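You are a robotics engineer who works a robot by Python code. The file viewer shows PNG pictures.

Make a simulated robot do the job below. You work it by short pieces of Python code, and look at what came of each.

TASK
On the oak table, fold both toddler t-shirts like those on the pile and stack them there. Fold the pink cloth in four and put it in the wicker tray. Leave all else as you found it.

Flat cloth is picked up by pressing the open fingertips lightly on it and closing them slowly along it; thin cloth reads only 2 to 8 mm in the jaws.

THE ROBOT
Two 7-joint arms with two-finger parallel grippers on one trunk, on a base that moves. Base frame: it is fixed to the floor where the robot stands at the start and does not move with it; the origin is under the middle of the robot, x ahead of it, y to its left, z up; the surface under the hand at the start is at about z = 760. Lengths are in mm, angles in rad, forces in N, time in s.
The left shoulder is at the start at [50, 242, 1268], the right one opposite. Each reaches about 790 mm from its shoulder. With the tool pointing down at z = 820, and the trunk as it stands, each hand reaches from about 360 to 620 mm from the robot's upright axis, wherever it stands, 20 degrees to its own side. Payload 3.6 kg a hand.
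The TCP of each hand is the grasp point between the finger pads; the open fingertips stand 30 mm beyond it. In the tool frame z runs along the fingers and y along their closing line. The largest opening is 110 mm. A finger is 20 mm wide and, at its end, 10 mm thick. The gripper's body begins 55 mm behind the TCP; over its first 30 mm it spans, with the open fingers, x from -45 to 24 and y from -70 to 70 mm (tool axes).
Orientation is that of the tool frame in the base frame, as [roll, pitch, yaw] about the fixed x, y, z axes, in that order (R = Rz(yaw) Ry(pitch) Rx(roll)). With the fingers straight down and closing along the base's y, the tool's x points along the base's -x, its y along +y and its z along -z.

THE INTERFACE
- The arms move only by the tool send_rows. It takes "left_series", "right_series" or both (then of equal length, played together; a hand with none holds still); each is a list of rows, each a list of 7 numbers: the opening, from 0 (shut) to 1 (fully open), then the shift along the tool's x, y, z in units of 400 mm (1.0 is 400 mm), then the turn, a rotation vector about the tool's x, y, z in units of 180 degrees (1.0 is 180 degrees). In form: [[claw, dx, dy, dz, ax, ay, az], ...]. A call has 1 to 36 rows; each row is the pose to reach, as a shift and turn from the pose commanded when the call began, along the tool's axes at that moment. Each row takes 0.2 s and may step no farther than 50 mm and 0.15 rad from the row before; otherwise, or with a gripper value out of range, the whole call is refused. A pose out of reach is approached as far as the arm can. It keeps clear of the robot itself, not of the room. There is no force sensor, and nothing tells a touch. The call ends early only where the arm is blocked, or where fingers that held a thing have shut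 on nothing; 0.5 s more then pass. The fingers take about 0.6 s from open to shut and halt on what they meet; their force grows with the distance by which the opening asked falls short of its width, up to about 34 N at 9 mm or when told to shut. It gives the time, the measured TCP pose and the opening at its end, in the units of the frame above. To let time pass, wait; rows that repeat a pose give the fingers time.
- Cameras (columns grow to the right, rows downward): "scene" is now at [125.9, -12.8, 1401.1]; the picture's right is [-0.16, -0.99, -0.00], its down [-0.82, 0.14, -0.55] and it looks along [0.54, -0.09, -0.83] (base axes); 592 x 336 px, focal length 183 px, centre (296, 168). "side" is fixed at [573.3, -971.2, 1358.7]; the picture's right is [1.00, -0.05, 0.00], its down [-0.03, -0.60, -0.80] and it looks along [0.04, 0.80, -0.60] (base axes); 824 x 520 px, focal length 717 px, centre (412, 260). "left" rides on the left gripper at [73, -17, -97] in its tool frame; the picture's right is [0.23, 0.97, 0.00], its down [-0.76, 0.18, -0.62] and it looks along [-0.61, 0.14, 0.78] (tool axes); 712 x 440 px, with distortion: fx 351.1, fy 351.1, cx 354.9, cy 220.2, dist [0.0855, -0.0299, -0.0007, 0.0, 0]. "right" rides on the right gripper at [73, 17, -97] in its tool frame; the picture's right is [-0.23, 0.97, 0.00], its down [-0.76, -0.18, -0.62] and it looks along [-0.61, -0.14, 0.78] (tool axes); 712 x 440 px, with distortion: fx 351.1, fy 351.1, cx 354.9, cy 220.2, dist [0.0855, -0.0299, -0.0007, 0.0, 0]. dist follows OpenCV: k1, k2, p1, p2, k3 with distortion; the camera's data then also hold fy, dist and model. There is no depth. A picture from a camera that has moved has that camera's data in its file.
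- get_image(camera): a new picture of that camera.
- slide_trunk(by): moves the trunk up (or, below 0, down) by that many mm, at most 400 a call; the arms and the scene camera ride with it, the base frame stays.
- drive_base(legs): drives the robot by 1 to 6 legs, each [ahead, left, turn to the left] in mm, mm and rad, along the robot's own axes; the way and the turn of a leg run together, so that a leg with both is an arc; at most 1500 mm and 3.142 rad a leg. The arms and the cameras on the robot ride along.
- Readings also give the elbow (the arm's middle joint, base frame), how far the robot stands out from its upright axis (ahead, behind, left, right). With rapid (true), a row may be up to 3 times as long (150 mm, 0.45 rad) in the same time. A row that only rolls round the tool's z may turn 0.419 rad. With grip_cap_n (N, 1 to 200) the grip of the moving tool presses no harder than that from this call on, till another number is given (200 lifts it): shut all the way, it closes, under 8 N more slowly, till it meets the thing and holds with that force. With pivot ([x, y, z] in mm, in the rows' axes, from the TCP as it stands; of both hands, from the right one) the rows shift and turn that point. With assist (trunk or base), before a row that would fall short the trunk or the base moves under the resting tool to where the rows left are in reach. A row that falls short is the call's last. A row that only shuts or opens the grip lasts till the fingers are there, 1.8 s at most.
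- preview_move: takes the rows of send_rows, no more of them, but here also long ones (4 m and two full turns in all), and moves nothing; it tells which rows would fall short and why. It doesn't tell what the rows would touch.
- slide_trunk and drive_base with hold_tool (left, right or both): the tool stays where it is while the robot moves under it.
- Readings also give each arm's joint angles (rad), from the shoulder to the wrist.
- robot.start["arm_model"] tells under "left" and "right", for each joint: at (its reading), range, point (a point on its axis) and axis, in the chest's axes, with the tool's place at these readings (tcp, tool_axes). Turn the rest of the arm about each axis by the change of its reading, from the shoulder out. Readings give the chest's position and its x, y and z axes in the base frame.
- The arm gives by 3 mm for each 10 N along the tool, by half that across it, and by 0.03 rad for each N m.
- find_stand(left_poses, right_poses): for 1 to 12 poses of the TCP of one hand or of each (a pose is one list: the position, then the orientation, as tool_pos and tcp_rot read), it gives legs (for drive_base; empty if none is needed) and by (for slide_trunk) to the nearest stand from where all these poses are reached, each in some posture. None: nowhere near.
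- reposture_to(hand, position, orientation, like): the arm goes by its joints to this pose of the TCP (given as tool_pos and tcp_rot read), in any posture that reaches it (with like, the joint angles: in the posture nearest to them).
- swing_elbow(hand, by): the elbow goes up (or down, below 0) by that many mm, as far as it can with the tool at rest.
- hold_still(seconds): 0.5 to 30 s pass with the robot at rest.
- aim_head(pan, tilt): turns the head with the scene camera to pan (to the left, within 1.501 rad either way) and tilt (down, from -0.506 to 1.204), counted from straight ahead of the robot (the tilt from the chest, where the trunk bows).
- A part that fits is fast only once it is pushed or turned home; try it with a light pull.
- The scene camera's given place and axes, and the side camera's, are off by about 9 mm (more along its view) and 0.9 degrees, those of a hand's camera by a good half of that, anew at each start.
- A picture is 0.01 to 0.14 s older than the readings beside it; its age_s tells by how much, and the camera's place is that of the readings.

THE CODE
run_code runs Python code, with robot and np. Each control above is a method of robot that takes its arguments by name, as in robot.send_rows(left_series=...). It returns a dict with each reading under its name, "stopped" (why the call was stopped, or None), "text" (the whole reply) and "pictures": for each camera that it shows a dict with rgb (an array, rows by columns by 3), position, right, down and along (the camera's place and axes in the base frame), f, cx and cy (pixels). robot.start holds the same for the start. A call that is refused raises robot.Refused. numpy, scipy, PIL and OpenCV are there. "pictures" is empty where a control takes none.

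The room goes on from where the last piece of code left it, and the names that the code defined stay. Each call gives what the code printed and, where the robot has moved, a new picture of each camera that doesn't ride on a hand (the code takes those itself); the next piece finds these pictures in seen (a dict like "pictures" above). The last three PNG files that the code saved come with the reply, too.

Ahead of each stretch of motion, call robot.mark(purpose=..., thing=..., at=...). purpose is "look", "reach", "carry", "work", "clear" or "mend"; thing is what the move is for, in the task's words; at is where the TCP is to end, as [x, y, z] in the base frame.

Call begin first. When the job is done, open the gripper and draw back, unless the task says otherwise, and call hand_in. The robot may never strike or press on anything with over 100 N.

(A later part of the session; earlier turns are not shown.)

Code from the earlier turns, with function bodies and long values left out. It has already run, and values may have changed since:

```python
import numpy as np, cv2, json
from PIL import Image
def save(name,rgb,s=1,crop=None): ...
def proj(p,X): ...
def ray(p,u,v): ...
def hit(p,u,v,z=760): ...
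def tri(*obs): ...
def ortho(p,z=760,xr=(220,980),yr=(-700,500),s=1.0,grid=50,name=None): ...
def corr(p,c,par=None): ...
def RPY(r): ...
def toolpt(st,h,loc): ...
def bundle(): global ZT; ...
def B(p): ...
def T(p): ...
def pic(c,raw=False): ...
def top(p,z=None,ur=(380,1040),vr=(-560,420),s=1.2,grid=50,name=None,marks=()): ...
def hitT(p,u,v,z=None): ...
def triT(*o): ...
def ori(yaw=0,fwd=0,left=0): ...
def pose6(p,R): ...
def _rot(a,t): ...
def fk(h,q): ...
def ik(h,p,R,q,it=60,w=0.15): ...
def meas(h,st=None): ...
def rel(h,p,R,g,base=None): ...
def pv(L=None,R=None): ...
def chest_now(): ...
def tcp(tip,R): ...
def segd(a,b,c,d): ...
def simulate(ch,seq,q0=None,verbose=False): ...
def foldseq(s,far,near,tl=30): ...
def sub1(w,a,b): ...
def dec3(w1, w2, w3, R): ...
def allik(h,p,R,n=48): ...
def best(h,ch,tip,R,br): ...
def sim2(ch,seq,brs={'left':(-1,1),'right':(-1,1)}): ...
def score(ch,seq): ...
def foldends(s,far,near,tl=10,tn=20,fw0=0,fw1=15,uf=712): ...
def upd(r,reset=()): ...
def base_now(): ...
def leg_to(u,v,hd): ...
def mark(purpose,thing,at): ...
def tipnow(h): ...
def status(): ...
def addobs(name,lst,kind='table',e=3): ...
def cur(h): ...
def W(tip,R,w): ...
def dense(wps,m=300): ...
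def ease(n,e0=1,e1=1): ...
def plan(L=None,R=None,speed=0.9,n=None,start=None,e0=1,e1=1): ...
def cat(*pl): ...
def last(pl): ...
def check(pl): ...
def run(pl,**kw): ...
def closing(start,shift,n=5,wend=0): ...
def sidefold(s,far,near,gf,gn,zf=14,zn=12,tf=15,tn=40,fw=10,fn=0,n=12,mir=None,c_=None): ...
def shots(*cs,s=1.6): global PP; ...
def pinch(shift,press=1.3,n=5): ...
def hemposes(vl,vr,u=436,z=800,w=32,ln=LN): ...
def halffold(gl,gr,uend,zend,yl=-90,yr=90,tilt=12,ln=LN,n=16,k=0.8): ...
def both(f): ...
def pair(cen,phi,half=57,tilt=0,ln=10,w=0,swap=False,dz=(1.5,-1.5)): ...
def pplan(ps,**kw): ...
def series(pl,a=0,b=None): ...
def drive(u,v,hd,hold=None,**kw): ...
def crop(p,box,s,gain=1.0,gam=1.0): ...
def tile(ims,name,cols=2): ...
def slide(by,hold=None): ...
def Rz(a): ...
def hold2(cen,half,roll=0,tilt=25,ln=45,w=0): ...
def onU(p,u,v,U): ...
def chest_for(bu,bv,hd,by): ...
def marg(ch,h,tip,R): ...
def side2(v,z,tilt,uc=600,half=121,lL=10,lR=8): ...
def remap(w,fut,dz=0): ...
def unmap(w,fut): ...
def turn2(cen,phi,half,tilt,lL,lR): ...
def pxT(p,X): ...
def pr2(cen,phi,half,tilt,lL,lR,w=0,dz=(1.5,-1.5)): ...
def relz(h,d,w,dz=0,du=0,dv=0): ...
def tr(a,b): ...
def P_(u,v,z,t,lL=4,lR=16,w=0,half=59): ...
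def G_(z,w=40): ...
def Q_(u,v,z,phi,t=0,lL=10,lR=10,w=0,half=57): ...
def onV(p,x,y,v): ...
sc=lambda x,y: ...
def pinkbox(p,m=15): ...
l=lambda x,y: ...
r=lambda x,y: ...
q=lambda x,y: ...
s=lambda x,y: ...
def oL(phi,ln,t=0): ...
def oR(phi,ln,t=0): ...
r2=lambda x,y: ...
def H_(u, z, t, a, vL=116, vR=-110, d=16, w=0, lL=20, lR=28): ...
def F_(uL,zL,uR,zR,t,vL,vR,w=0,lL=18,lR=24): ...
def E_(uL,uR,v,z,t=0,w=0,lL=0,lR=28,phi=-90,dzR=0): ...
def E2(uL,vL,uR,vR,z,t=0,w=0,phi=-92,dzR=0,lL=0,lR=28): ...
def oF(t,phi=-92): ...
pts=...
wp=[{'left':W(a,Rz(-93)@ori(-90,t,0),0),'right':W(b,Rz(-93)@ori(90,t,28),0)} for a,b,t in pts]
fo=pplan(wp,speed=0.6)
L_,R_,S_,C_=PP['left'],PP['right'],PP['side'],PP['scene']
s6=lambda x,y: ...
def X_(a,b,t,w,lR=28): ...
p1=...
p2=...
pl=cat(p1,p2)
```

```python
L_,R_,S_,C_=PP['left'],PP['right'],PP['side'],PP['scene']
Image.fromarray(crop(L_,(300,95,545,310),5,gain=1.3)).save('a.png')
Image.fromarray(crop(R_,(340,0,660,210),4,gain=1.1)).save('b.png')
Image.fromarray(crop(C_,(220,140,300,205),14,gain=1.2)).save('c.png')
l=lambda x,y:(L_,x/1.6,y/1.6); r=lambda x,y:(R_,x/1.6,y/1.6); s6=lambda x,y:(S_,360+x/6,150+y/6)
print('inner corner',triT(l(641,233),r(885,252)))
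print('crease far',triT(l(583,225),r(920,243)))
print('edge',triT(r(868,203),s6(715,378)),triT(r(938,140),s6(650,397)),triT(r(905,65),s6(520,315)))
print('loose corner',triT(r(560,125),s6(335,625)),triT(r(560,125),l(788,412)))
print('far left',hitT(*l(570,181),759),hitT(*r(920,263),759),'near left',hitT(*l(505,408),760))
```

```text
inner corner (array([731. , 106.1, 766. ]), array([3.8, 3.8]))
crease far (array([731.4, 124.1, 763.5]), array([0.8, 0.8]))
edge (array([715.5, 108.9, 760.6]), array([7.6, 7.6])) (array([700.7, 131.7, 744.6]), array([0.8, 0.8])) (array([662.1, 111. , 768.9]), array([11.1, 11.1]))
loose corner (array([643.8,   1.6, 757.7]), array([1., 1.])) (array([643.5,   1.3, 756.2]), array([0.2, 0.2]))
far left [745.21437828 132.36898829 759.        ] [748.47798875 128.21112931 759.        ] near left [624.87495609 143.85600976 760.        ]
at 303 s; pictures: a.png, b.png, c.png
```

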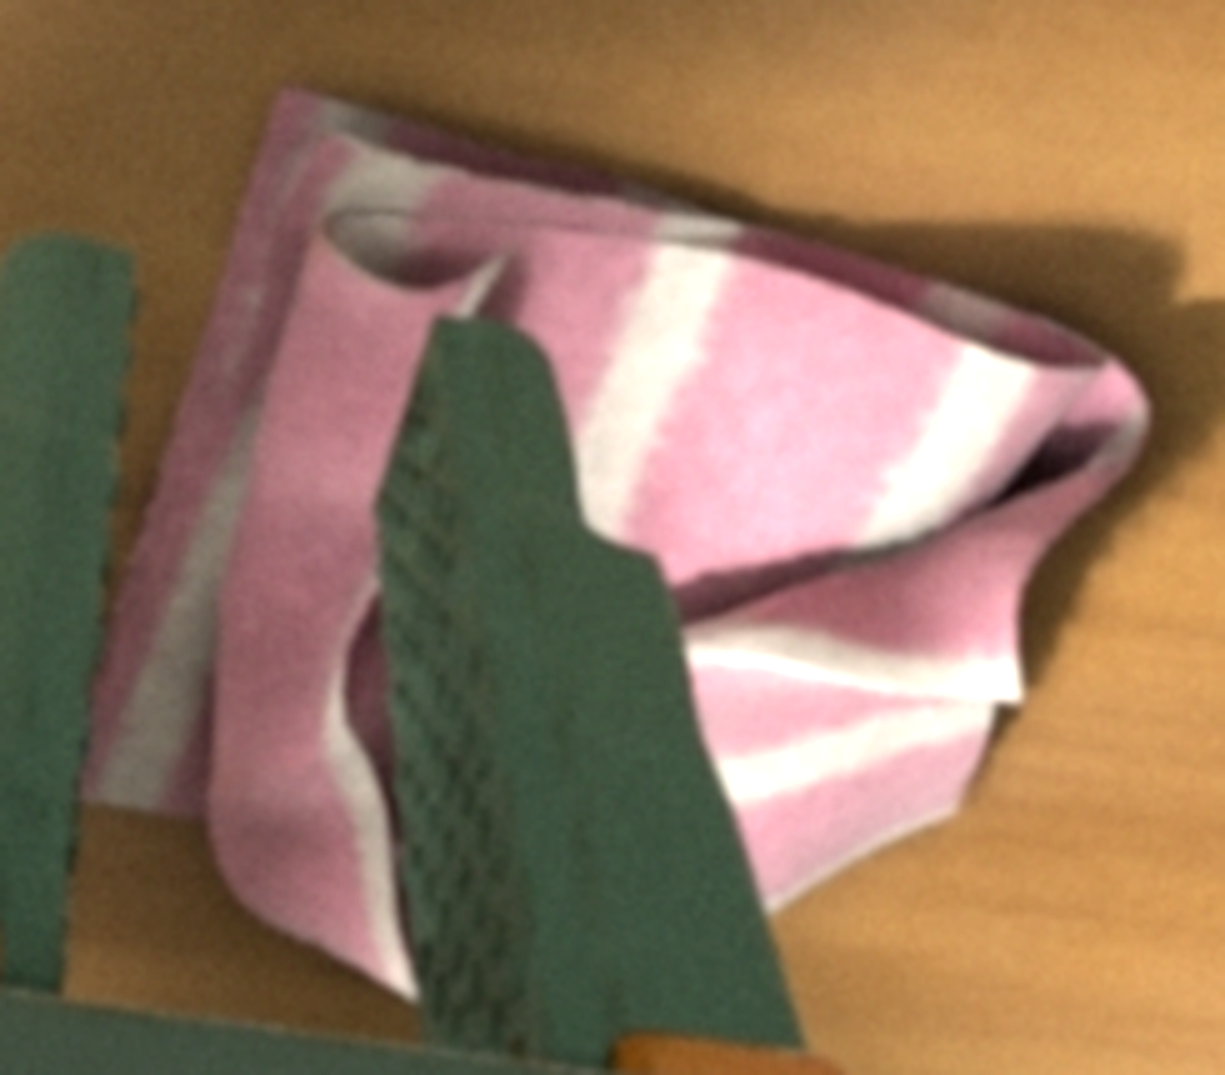

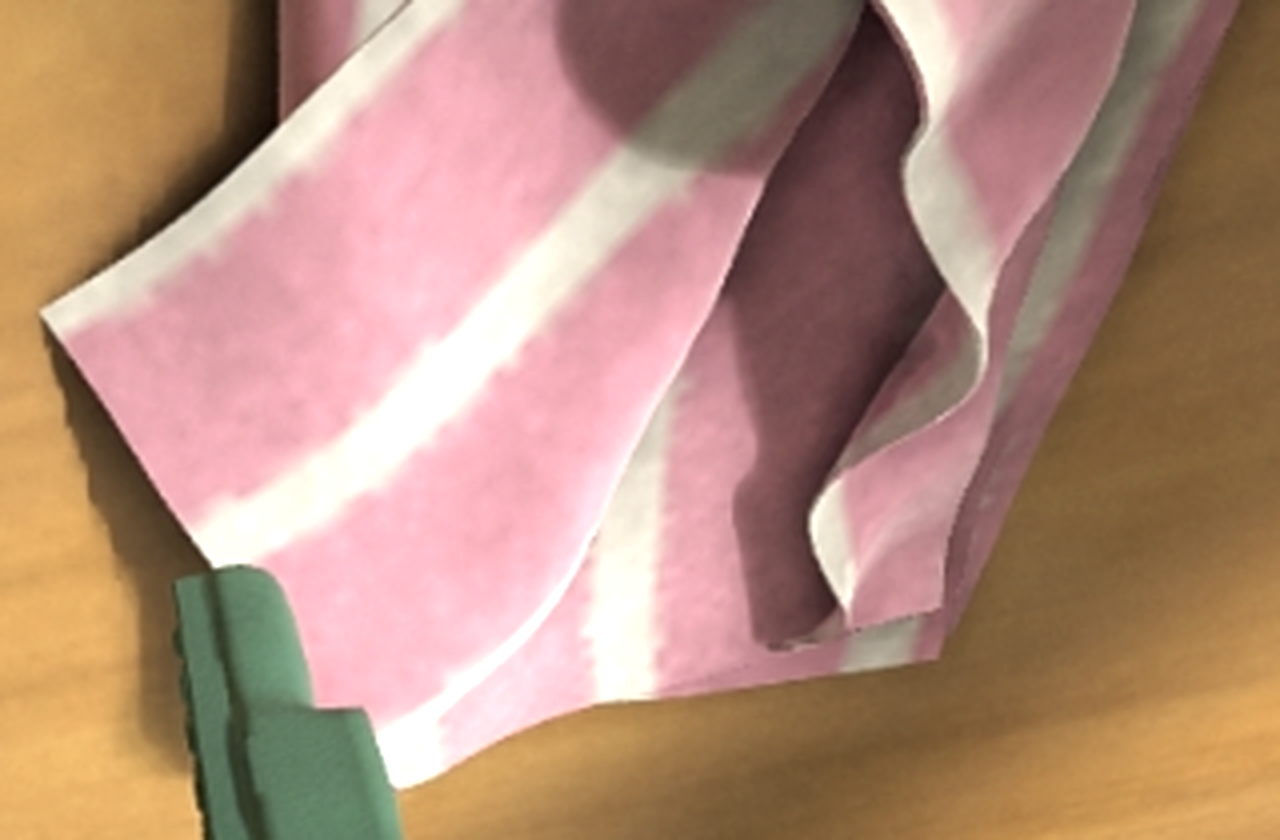

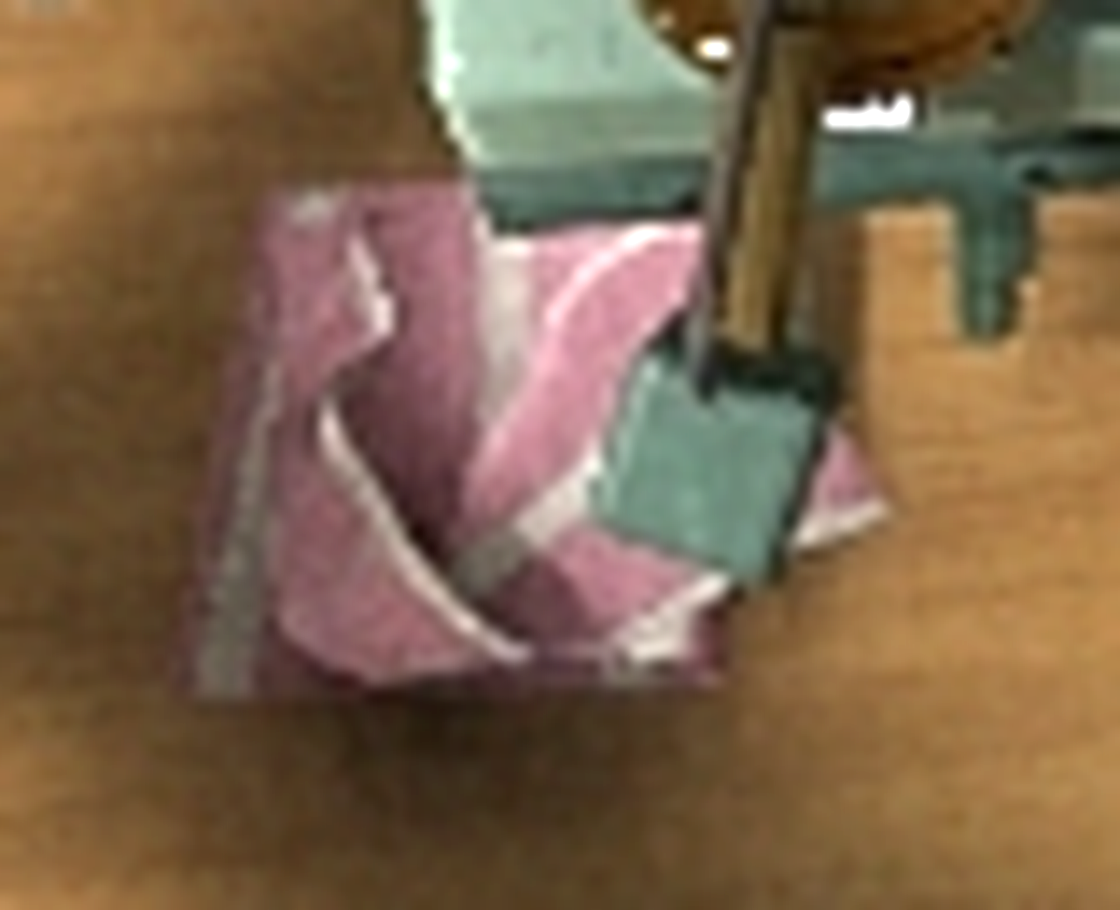

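```python
c14=lambda x,y:(C_,220+x/14,140+y/14); r4=lambda x,y:(R_,340+x/4,y/4); l5=lambda x,y:(L_,300+x/5,95+y/5)
print('corner',triT(c14(355,235),r4(850,625),l5(503,258)))
print('overhang',triT(c14(385,320),r4(812,520)))
print('standing',triT(c14(325,405),r4(985,350),l5(335,735)), triT(r4(985,350),l5(335,735)))
print('near corner',triT(c14(515,655),s6(245,385)))
def epi(a,curve,mk,n=120):
    cv=np.array(curve,float); tt=np.linspace(0,len(cv)-1,n); E=np.stack([np.interp(tt,range(len(cv)),cv[:,k]) for k in (0,1)],1)
    res=[triT(a,mk(*e)) for e in E]; k=int(np.argmin([x[1].max() for x in res])); return res[k][0],res[k][1].max(),E[k].round(0)
sidec=[(752,420),(738,392),(715,378),(680,388),(650,397),(615,392),(575,355),(540,325),(518,314),(480,328),(440,339),(405,335)]
for p in [(850,625),(812,520),(850,470),(940,420),(985,350),(950,280),(905,170),(925,110),(875,0)]: print(p,epi(r4(*p),sidec,s6))
print('near crease',triT(c14(285,625),l5(215,850)),triT(c14(370,682),l5(330,950)))
print('fold far',triT(l5(1148,410),s6(712,598)),'fold near',hitT(*c14(722,680),763))
```

```text
corner (array([730.1, 105.2, 765.3]), array([1.2, 4.3, 3.3]))
overhang (array([698.9,  96.6, 773.4]), array([1.3, 1.3]))
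standing (array([669.6, 108.2, 785.3]), array([4. , 1.8, 3.3])) (array([668. , 109.7, 783.9]), array([1.5, 1.5]))
near corner (array([611. ,  69.6, 779.6]), array([3.2, 3.2]))
(850, 625) (array([726.1, 107.8, 766.9]), np.float64(0.9), array([738., 392.]))
(812, 520) (array([704.1, 100.4, 766.3]), np.float64(0.0), array([648., 397.]))
(850, 470) (array([679.5,  94.8, 785.6]), np.float64(0.0), array([549., 333.]))
(940, 420) (array([703.8, 122.6, 752.4]), np.float64(0.1), array([656., 395.]))
(985, 350) (array([698.2, 129.8, 746.8]), np.float64(0.1), array([638., 395.]))
(950, 280) (array([661.7, 105.5, 778.3]), np.float64(0.1), array([485., 326.]))
(905, 170) (array([646.2,  98.1, 778.1]), np.float64(0.1), array([418., 336.]))
(925, 110) (array([642. , 100.5, 775.9]), np.float64(0.6), array([405., 335.]))
(875, 0) (array([637.4, 100.4, 770.6]), np.float64(6.7), array([405., 335.]))
near crease (array([631.2, 119.2, 772.4]), array([3.1, 3.1])) (array([614.6, 100.2, 775.9]), array([0.9, 0.9]))
fold far (array([728.8,  17.7, 768.7]), array([2.4, 2.4])) fold near [611.5377934   34.72407318 763.        ]
at 303 s; pictures: none, as the robot has not moved
```

```python
top(R_,ur=(600,740),vr=(-30,110),s=6,grid=10,name='a.png',z=759)
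print('stripe6 on pink edge',triT(r4(205,545),s6(480,560),l5(995,712)))
print('white edge',epi(r4(160,240),[(335,625),(305,545),(275,475),(250,420),(243,385)],s6),epi(r4(280,125),[(335,625),(305,545),(275,475),(250,420),(243,385)],s6))
```

```text
stripe6 on pink edge (array([676.3,  15.8, 771.1]), array([0.6, 0.6, 0.3]))
white edge (array([635.9,  18.5, 762.4]), np.float64(0.0), array([313., 566.])) (array([630.9,  35.3, 754.5]), np.float64(0.0), array([307., 550.]))
at 303 s; pictures: a.png
```

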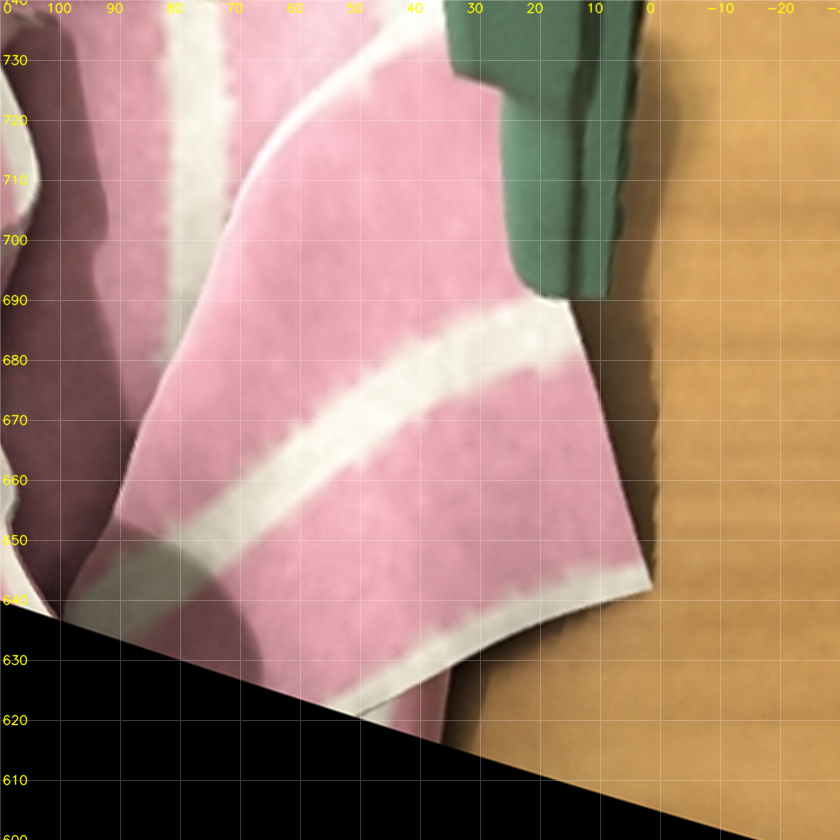

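```python
RF=Rz(-95)@ori(-90,0,0)
pl=plan(L=[W((715,108,815),RF,24),W((703,102,790),RF,24),W((702,102,764.5),RF,24)],R=[W((650,-25,828),Rz(-35)@ori(90,0,20),27),W((660,-35,812),oR(21,26),27)])
if check(pl):
    mark('mend','pink cloth: inner layer turned back',(702,108,795))
    run(pl); status(); shots('left','right')
    Image.fromarray(crop(PP['left'],(270,90,470,290),5,gain=1.4)).save('c.png')
```

```text
[17 rows] every row is in reach
t 306.3 base [172.7  12.9   0.4] chest [ 265.   13. 1080.] tilt 0.26 trunk [-193.0, 570.0]
 left: tip [701.7 101.5 763.7] off [-0.2 -0.5 -0.8] ang 0.3 w 23.4 q [ 1.22  0.32 -1.02  1.62  1.9  -2.4  -1.28] el [540. 330. 913.]
 right: tip [660.3 -35.  810.9] off [ 0.4 -0.  -1.1] ang 0.1 w 25.8 q [ 1.31  0.52 -1.09  1.76  2.08 -1.85 -0.23] el [ 538. -361.  946.]
at 306 s; pictures: scene, side, a.png, b.png, c.png
```

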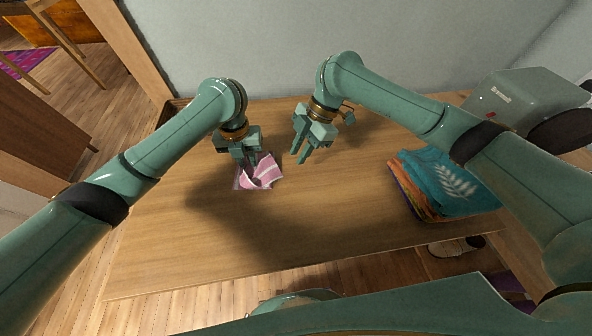

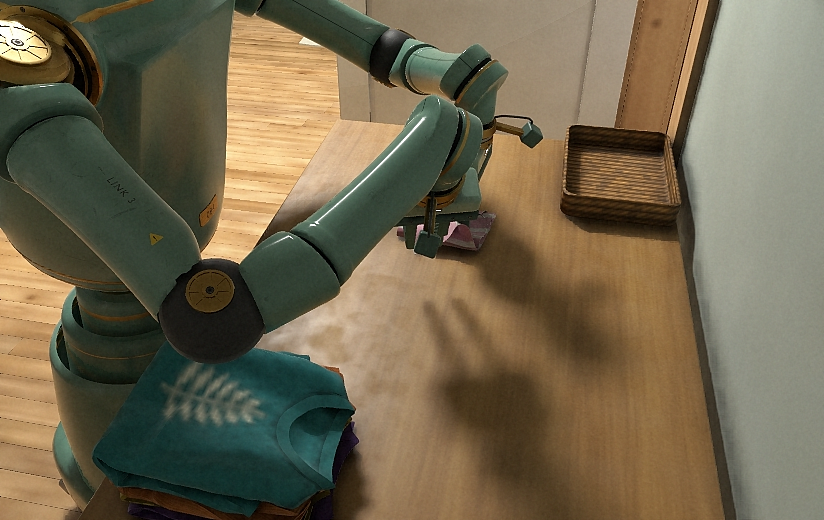

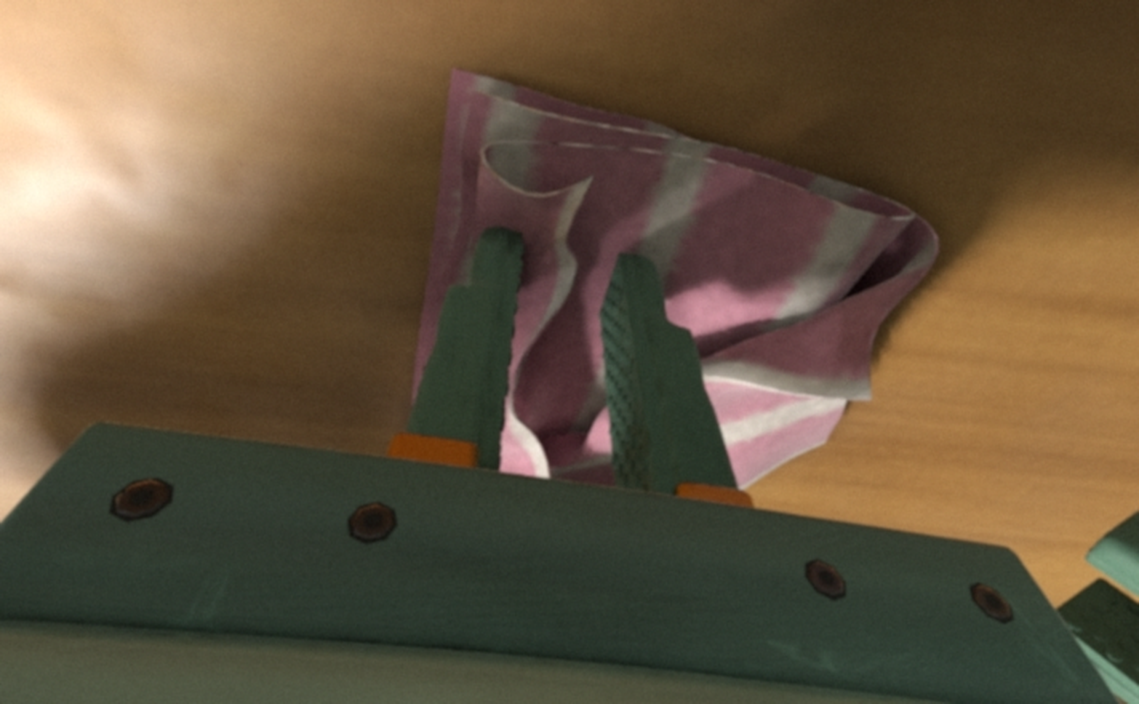

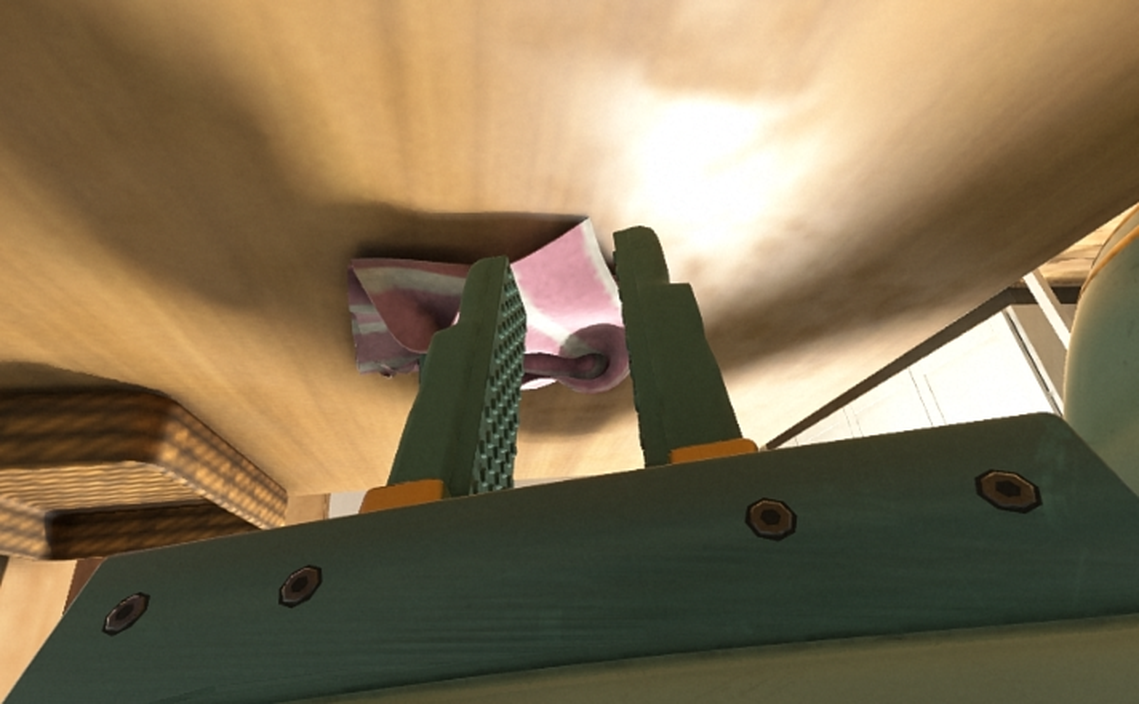

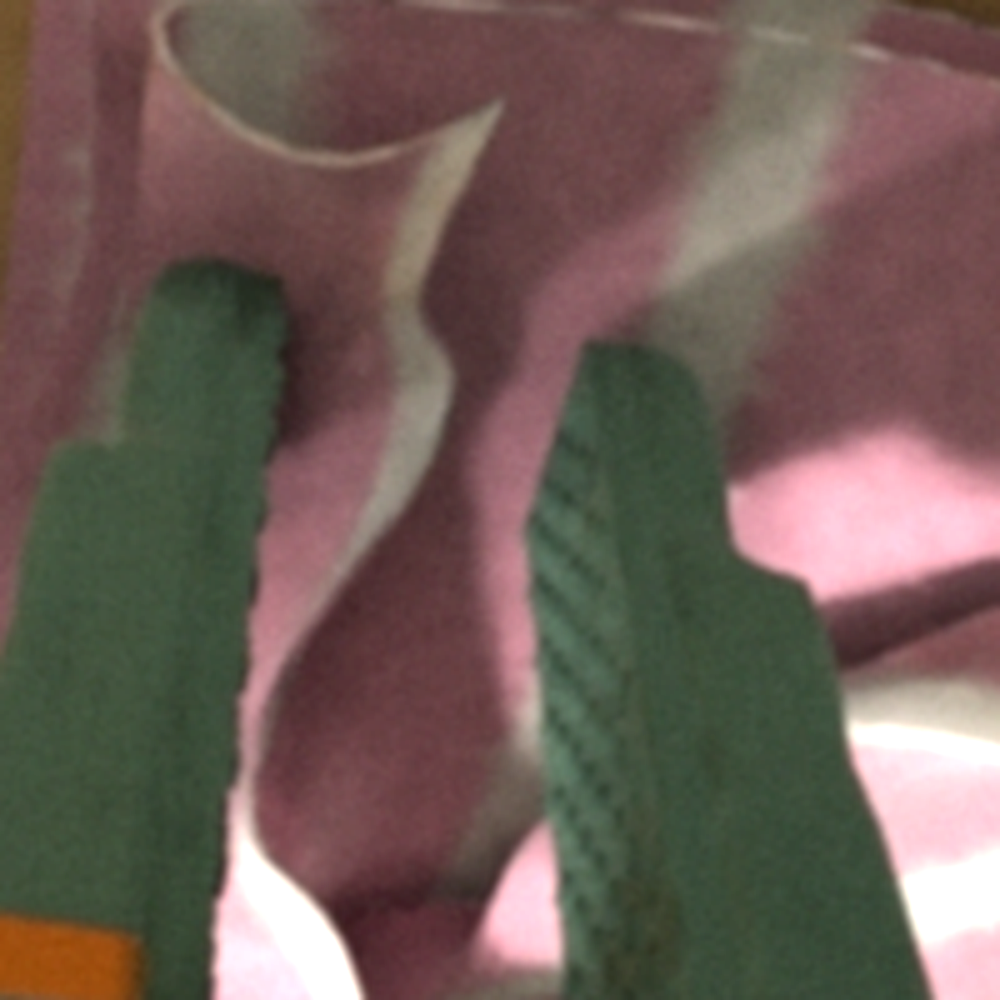

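```python
pl=closing({'left':cur('left')},{'left':(1,10,0)},n=4)
run(pl); status(); shots('left')
Image.fromarray(crop(PP['left'],(270,60,470,260),5,gain=1.4)).save('c.png')
```

```text
t 307.9 base [172.7  12.9   0.4] chest [ 265.   13. 1080.] tilt 0.26 trunk [-193.0, 570.0]
 left: tip [703.  111.5 763.5] off [ 0.2 -0.5 -1. ] ang 0.4 w 1.7 q [ 1.22  0.34 -1.01  1.63  1.9  -2.4  -1.3 ] el [537. 337. 914.]
 right: tip [660.3 -34.8 810.9] off [ 0.3  0.2 -1.1] ang 0.1 w 25.8 q [ 1.31  0.52 -1.09  1.76  2.08 -1.85 -0.23] el [ 539. -360.  946.]
at 308 s; pictures: scene, side, a.png, c.png
```

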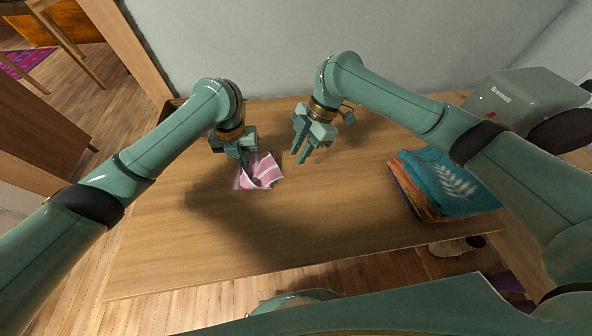

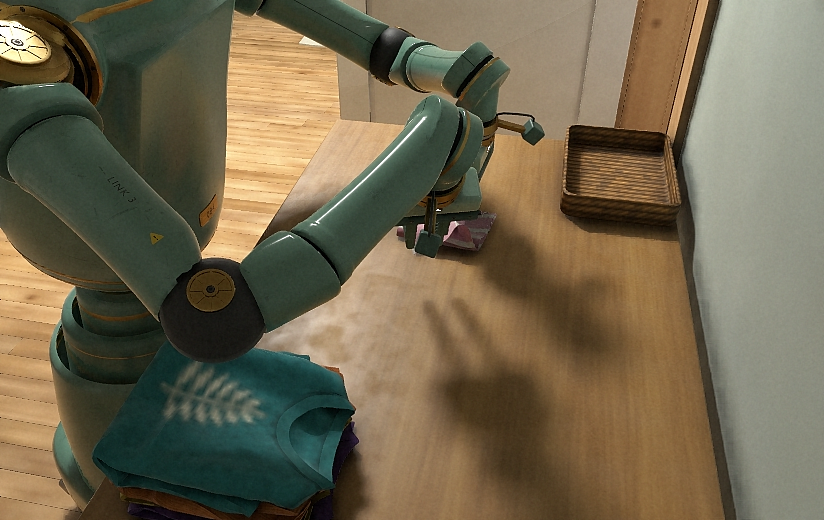

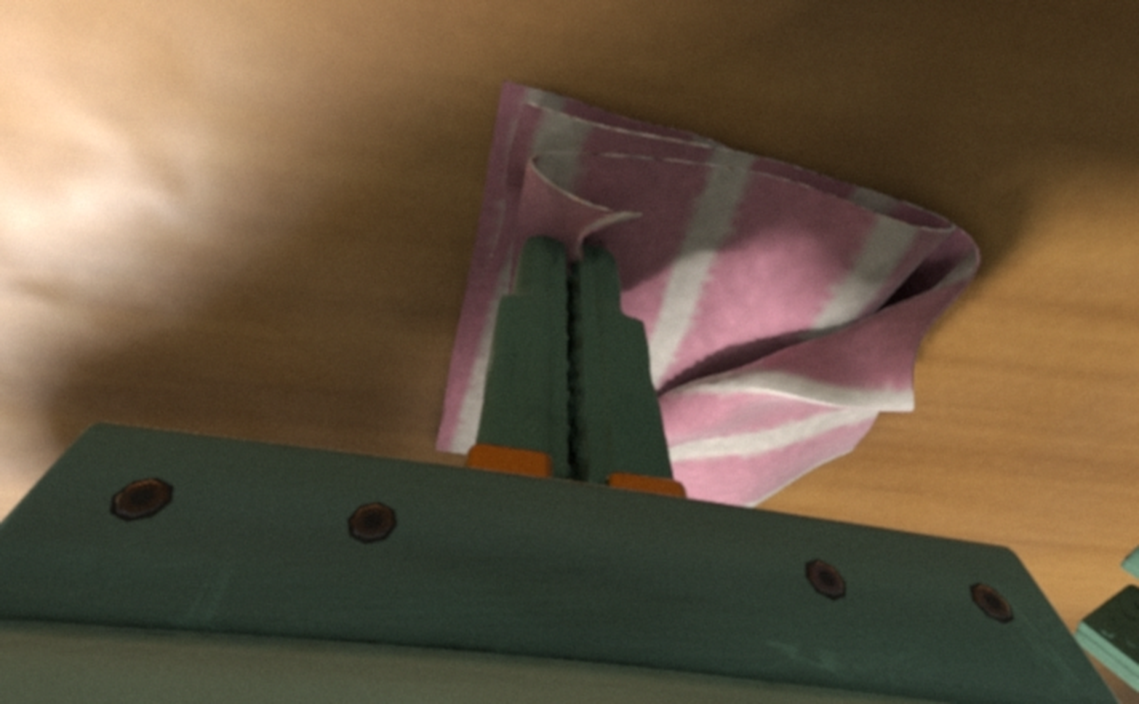

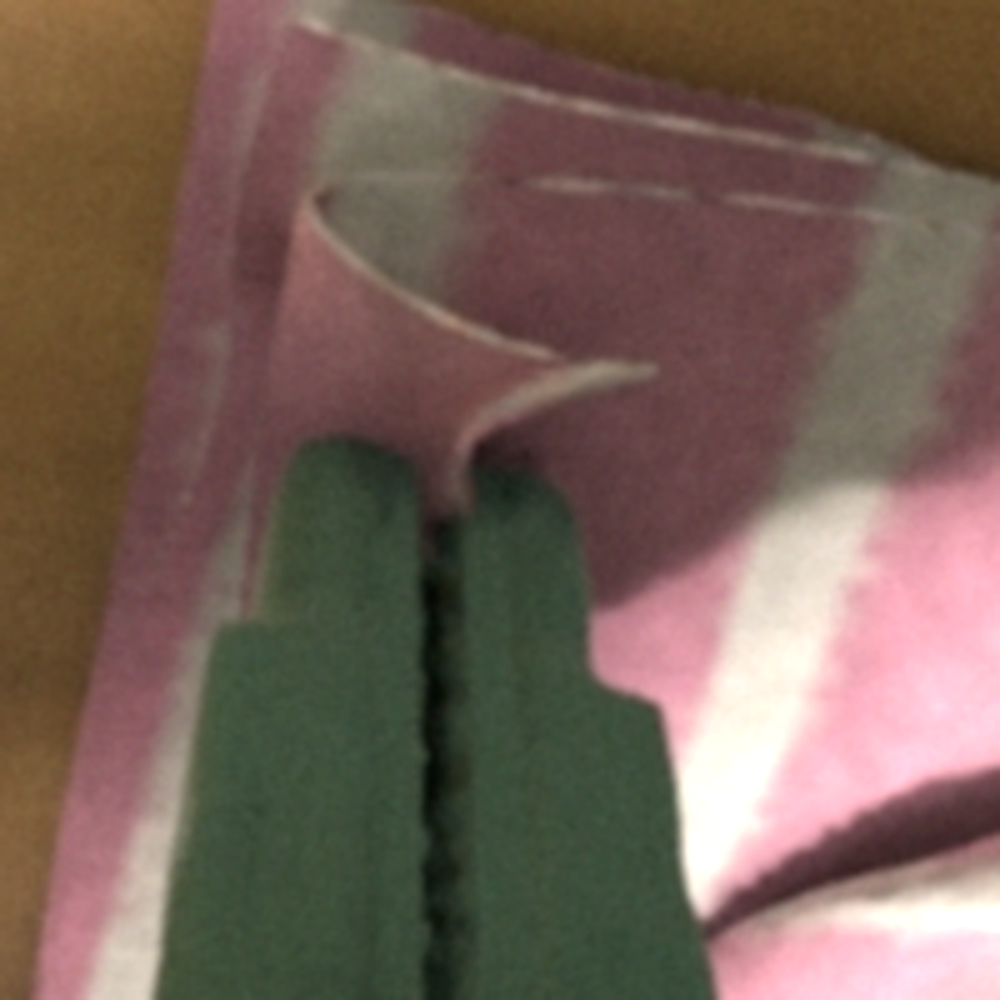

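```python
def oF2(t): return Rz(-96)@ori(-90,t,0)
pl=plan(L=[W((705,104,790),oF2(3),0),W((708,96,826),oF2(10),0),W((711,117,806),oF2(26),0),W((713,128,776),oF2(40),0)],speed=0.7)
if check(pl):
    run(pl); status(); shots('left','right')
    Image.fromarray(crop(PP['scene'],(220,140,300,205),14,gain=1.2)).save('c.png')
```

```text
[9 rows] every row is in reach
t 310.1 base [172.7  12.9   0.4] chest [ 265.   13. 1080.] tilt 0.26 trunk [-193.0, 570.0]
 left: tip [712.8 127.7 775.3] off [-0.2 -0.4 -0.7] ang 0.2 w 1.7 q [ 0.88  0.4  -0.44  1.58  1.99 -2.08 -1.93] el [471. 368. 853.]
 right: tip [660.4 -34.8 811. ] off [ 0.4  0.2 -1. ] ang 0.1 w 25.8 q [ 1.31  0.52 -1.09  1.76  2.08 -1.85 -0.23] el [ 538. -360.  946.]
at 310 s; pictures: scene, side, a.png, b.png, c.png
```

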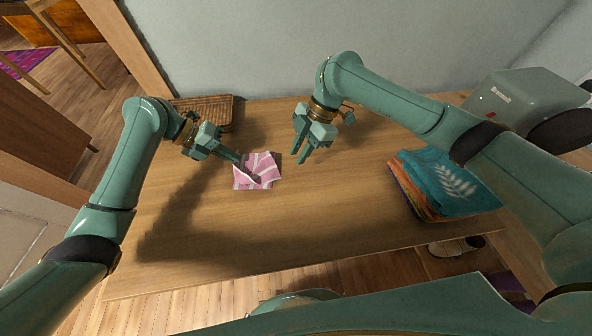

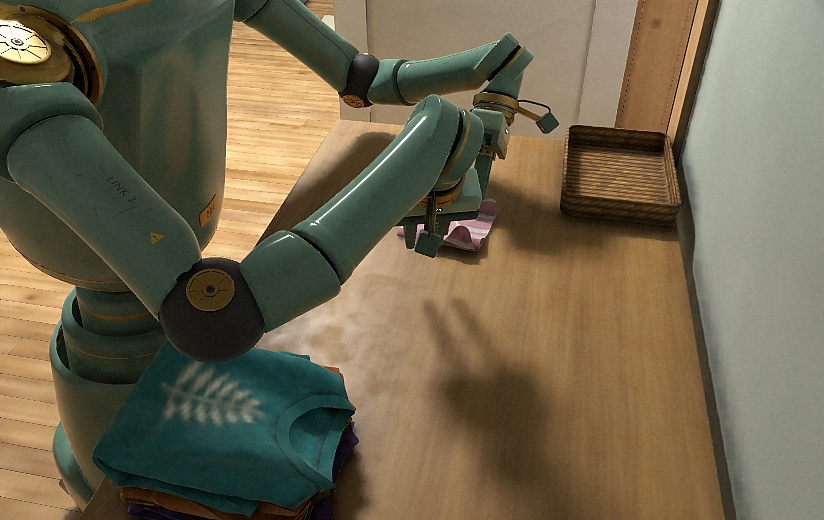

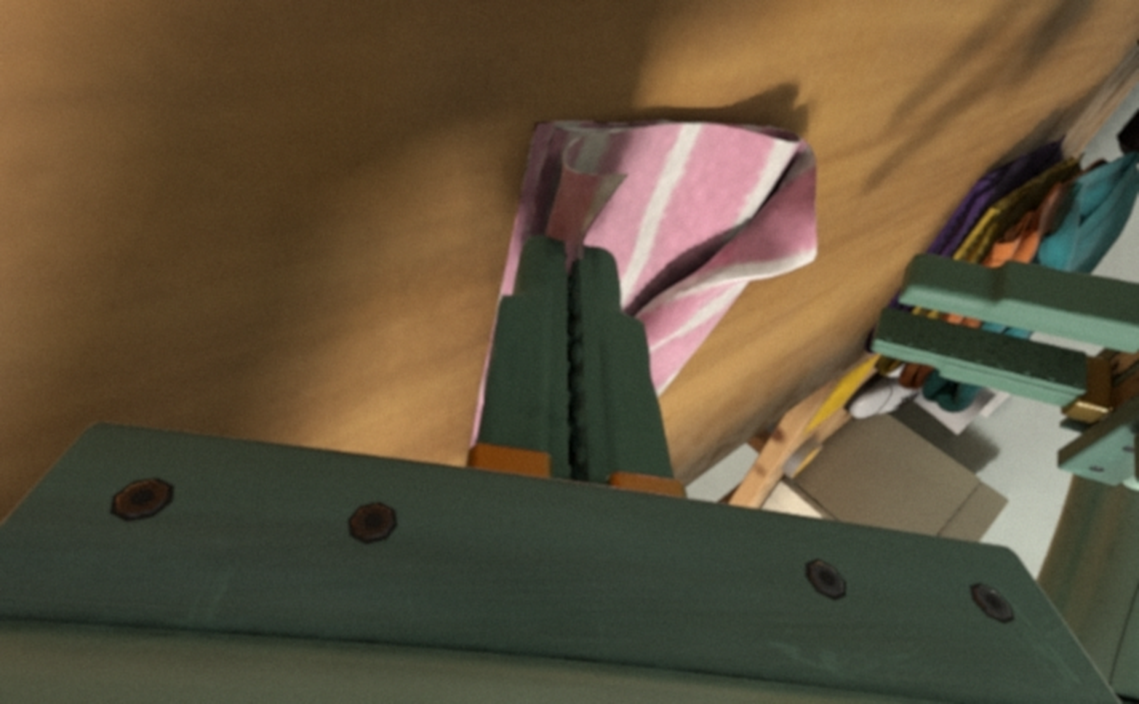

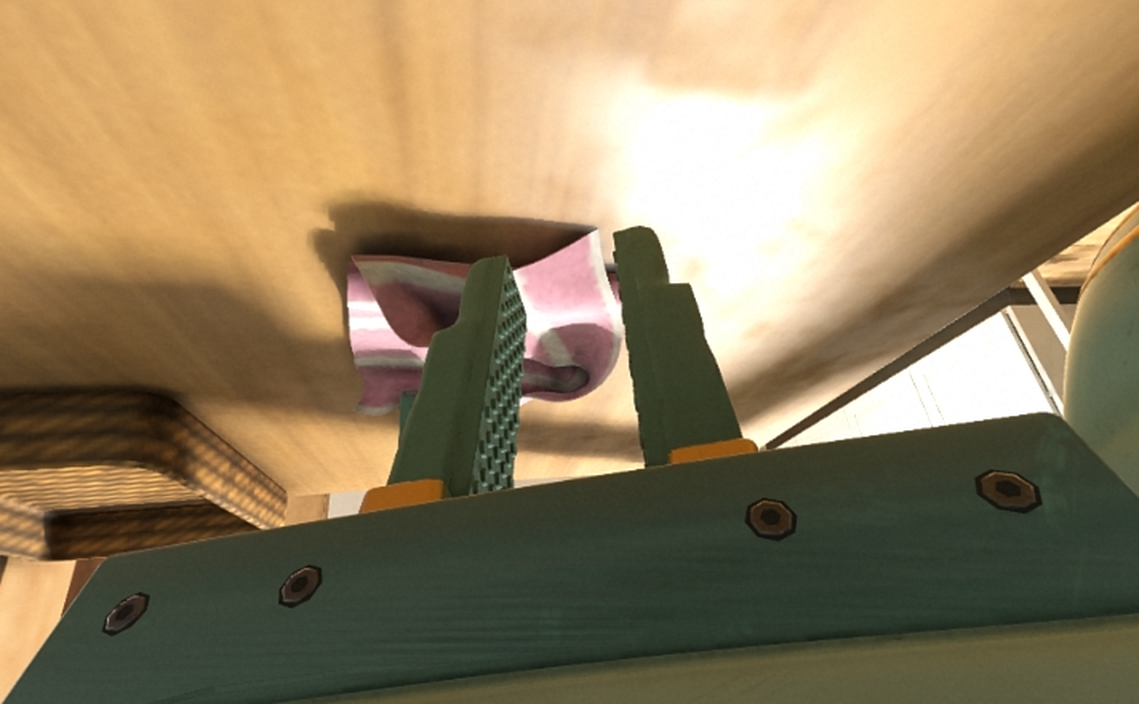

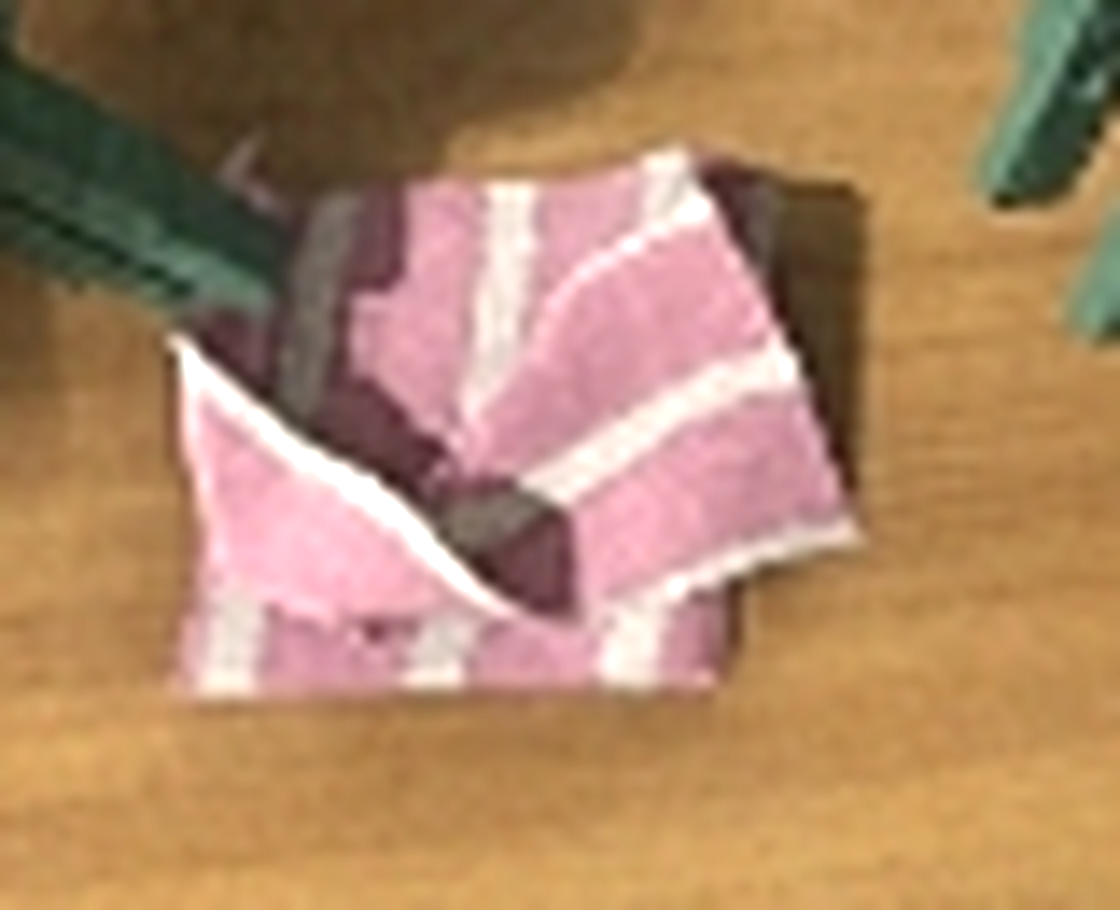

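```python
L_,R_,S_,C_=PP['left'],PP['right'],PP['side'],PP['scene']
l=lambda x,y:(L_,x/1.6,y/1.6); r=lambda x,y:(R_,x/1.6,y/1.6); c14=lambda x,y:(C_,220+x/14,140+y/14)
print('loose corner',triT(r(597,229),c14(865,542)),hitT(*r(597,229),759),hitT(*r(597,229),765))
print('inner corner',triT(l(626,175),c14(260,135)))
print('far left',hitT(*l(537,123),759),'near left',hitT(*c14(168,692),760),'fold near',hitT(*c14(722,685),762),'fold far',triT(r(352,256),l(808,140)))
Image.fromarray(crop(R_,(190,110,430,280),5,gain=1.2)).save('a.png')
Image.fromarray(crop(L_,(280,55,530,260),5,gain=1.4)).save('b.png')
```

```text
loose corner (array([638.3,   4.7, 765. ]), array([1.7, 1.7])) [636.92027446  14.02838336 759.        ] [639.23361251   6.56363191 765.        ]
inner corner (array([744. , 120.8, 783.8]), array([1.8, 1.8]))
far left [745.81416118 129.25629058 759.        ] near left [627.65422546 142.05380758 760.        ] fold near [610.94297955  34.87087389 762.        ] fold far (array([727.5,  17.1, 770. ]), array([1.8, 1.8]))
at 310 s; pictures: a.png, b.png
```

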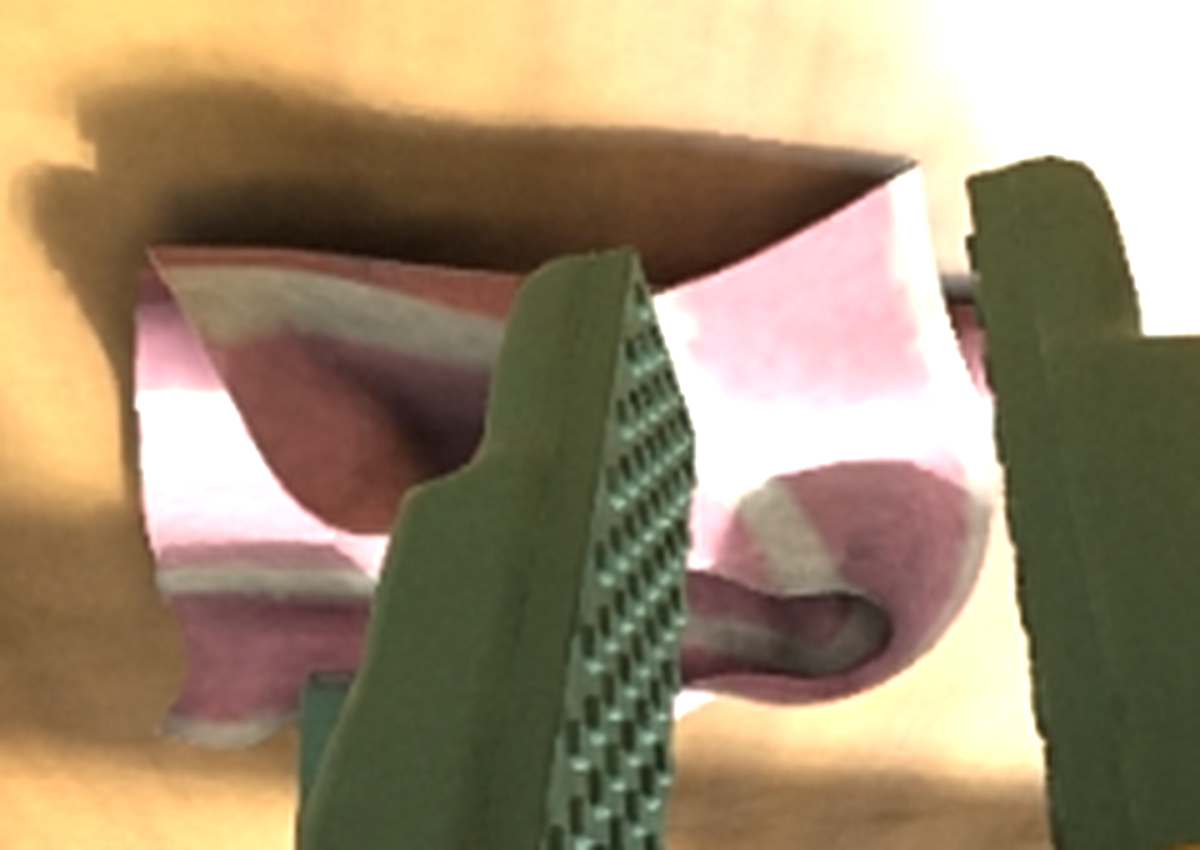

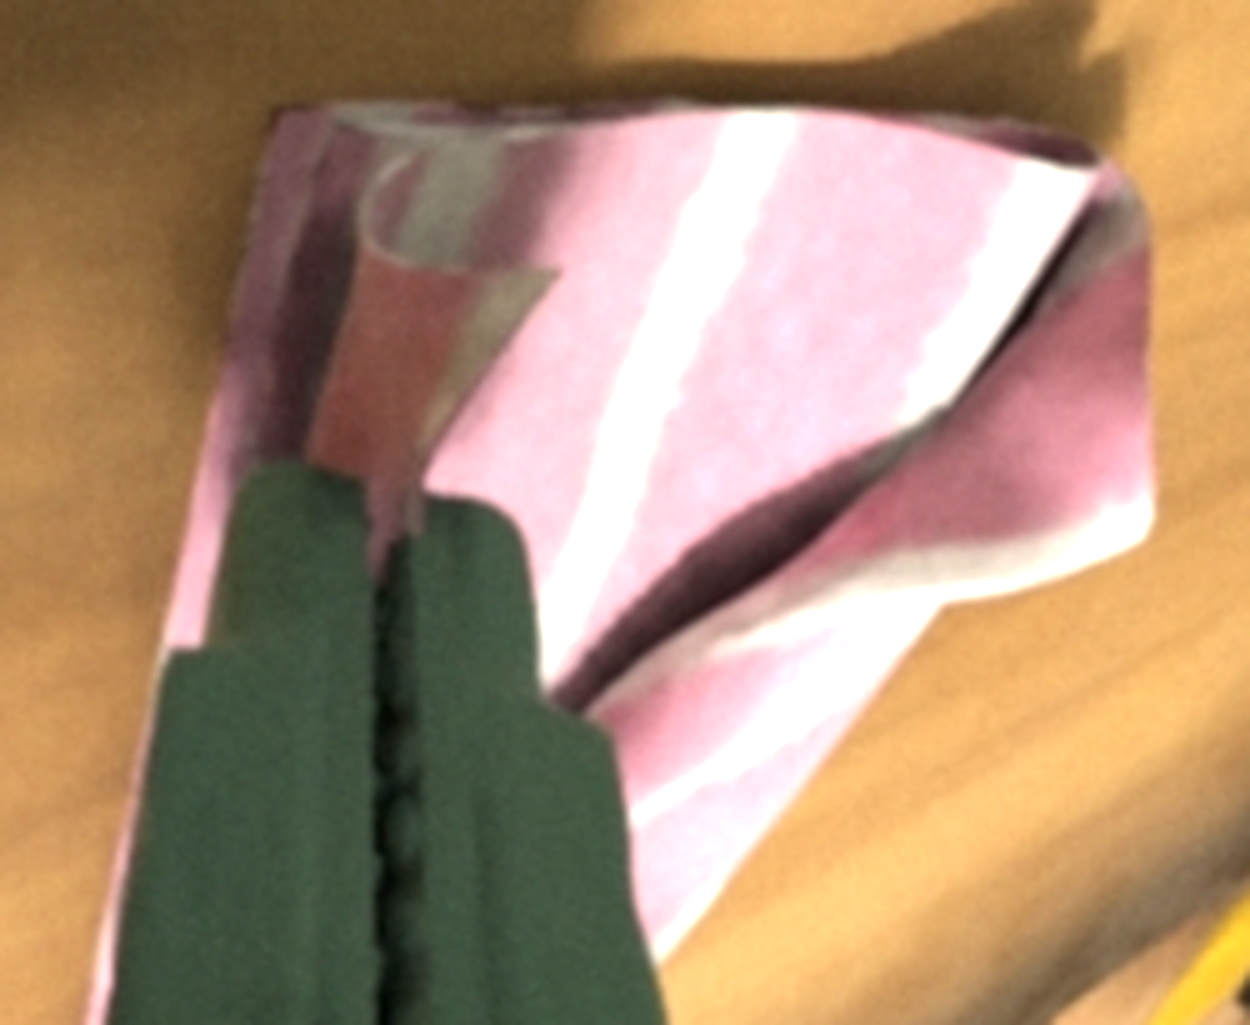

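```python
status()
shots('left','right','scene')
import inspect
```

```text
t 310.1 base [172.7  12.9   0.4] chest [ 265.   13. 1080.] tilt 0.26 trunk [-193.0, 570.0]
 left: tip [712.8 127.7 775.3] off [-0.2 -0.4 -0.7] ang 0.2 w 1.7 q [ 0.88  0.4  -0.44  1.58  1.99 -2.08 -1.93] el [471. 368. 853.]
 right: tip [660.4 -34.8 811. ] off [ 0.4  0.2 -1. ] ang 0.1 w 25.8 q [ 1.31  0.52 -1.09  1.76  2.08 -1.85 -0.23] el [ 538. -360.  946.]
at 310 s; pictures: a.png, b.png, c.png
```

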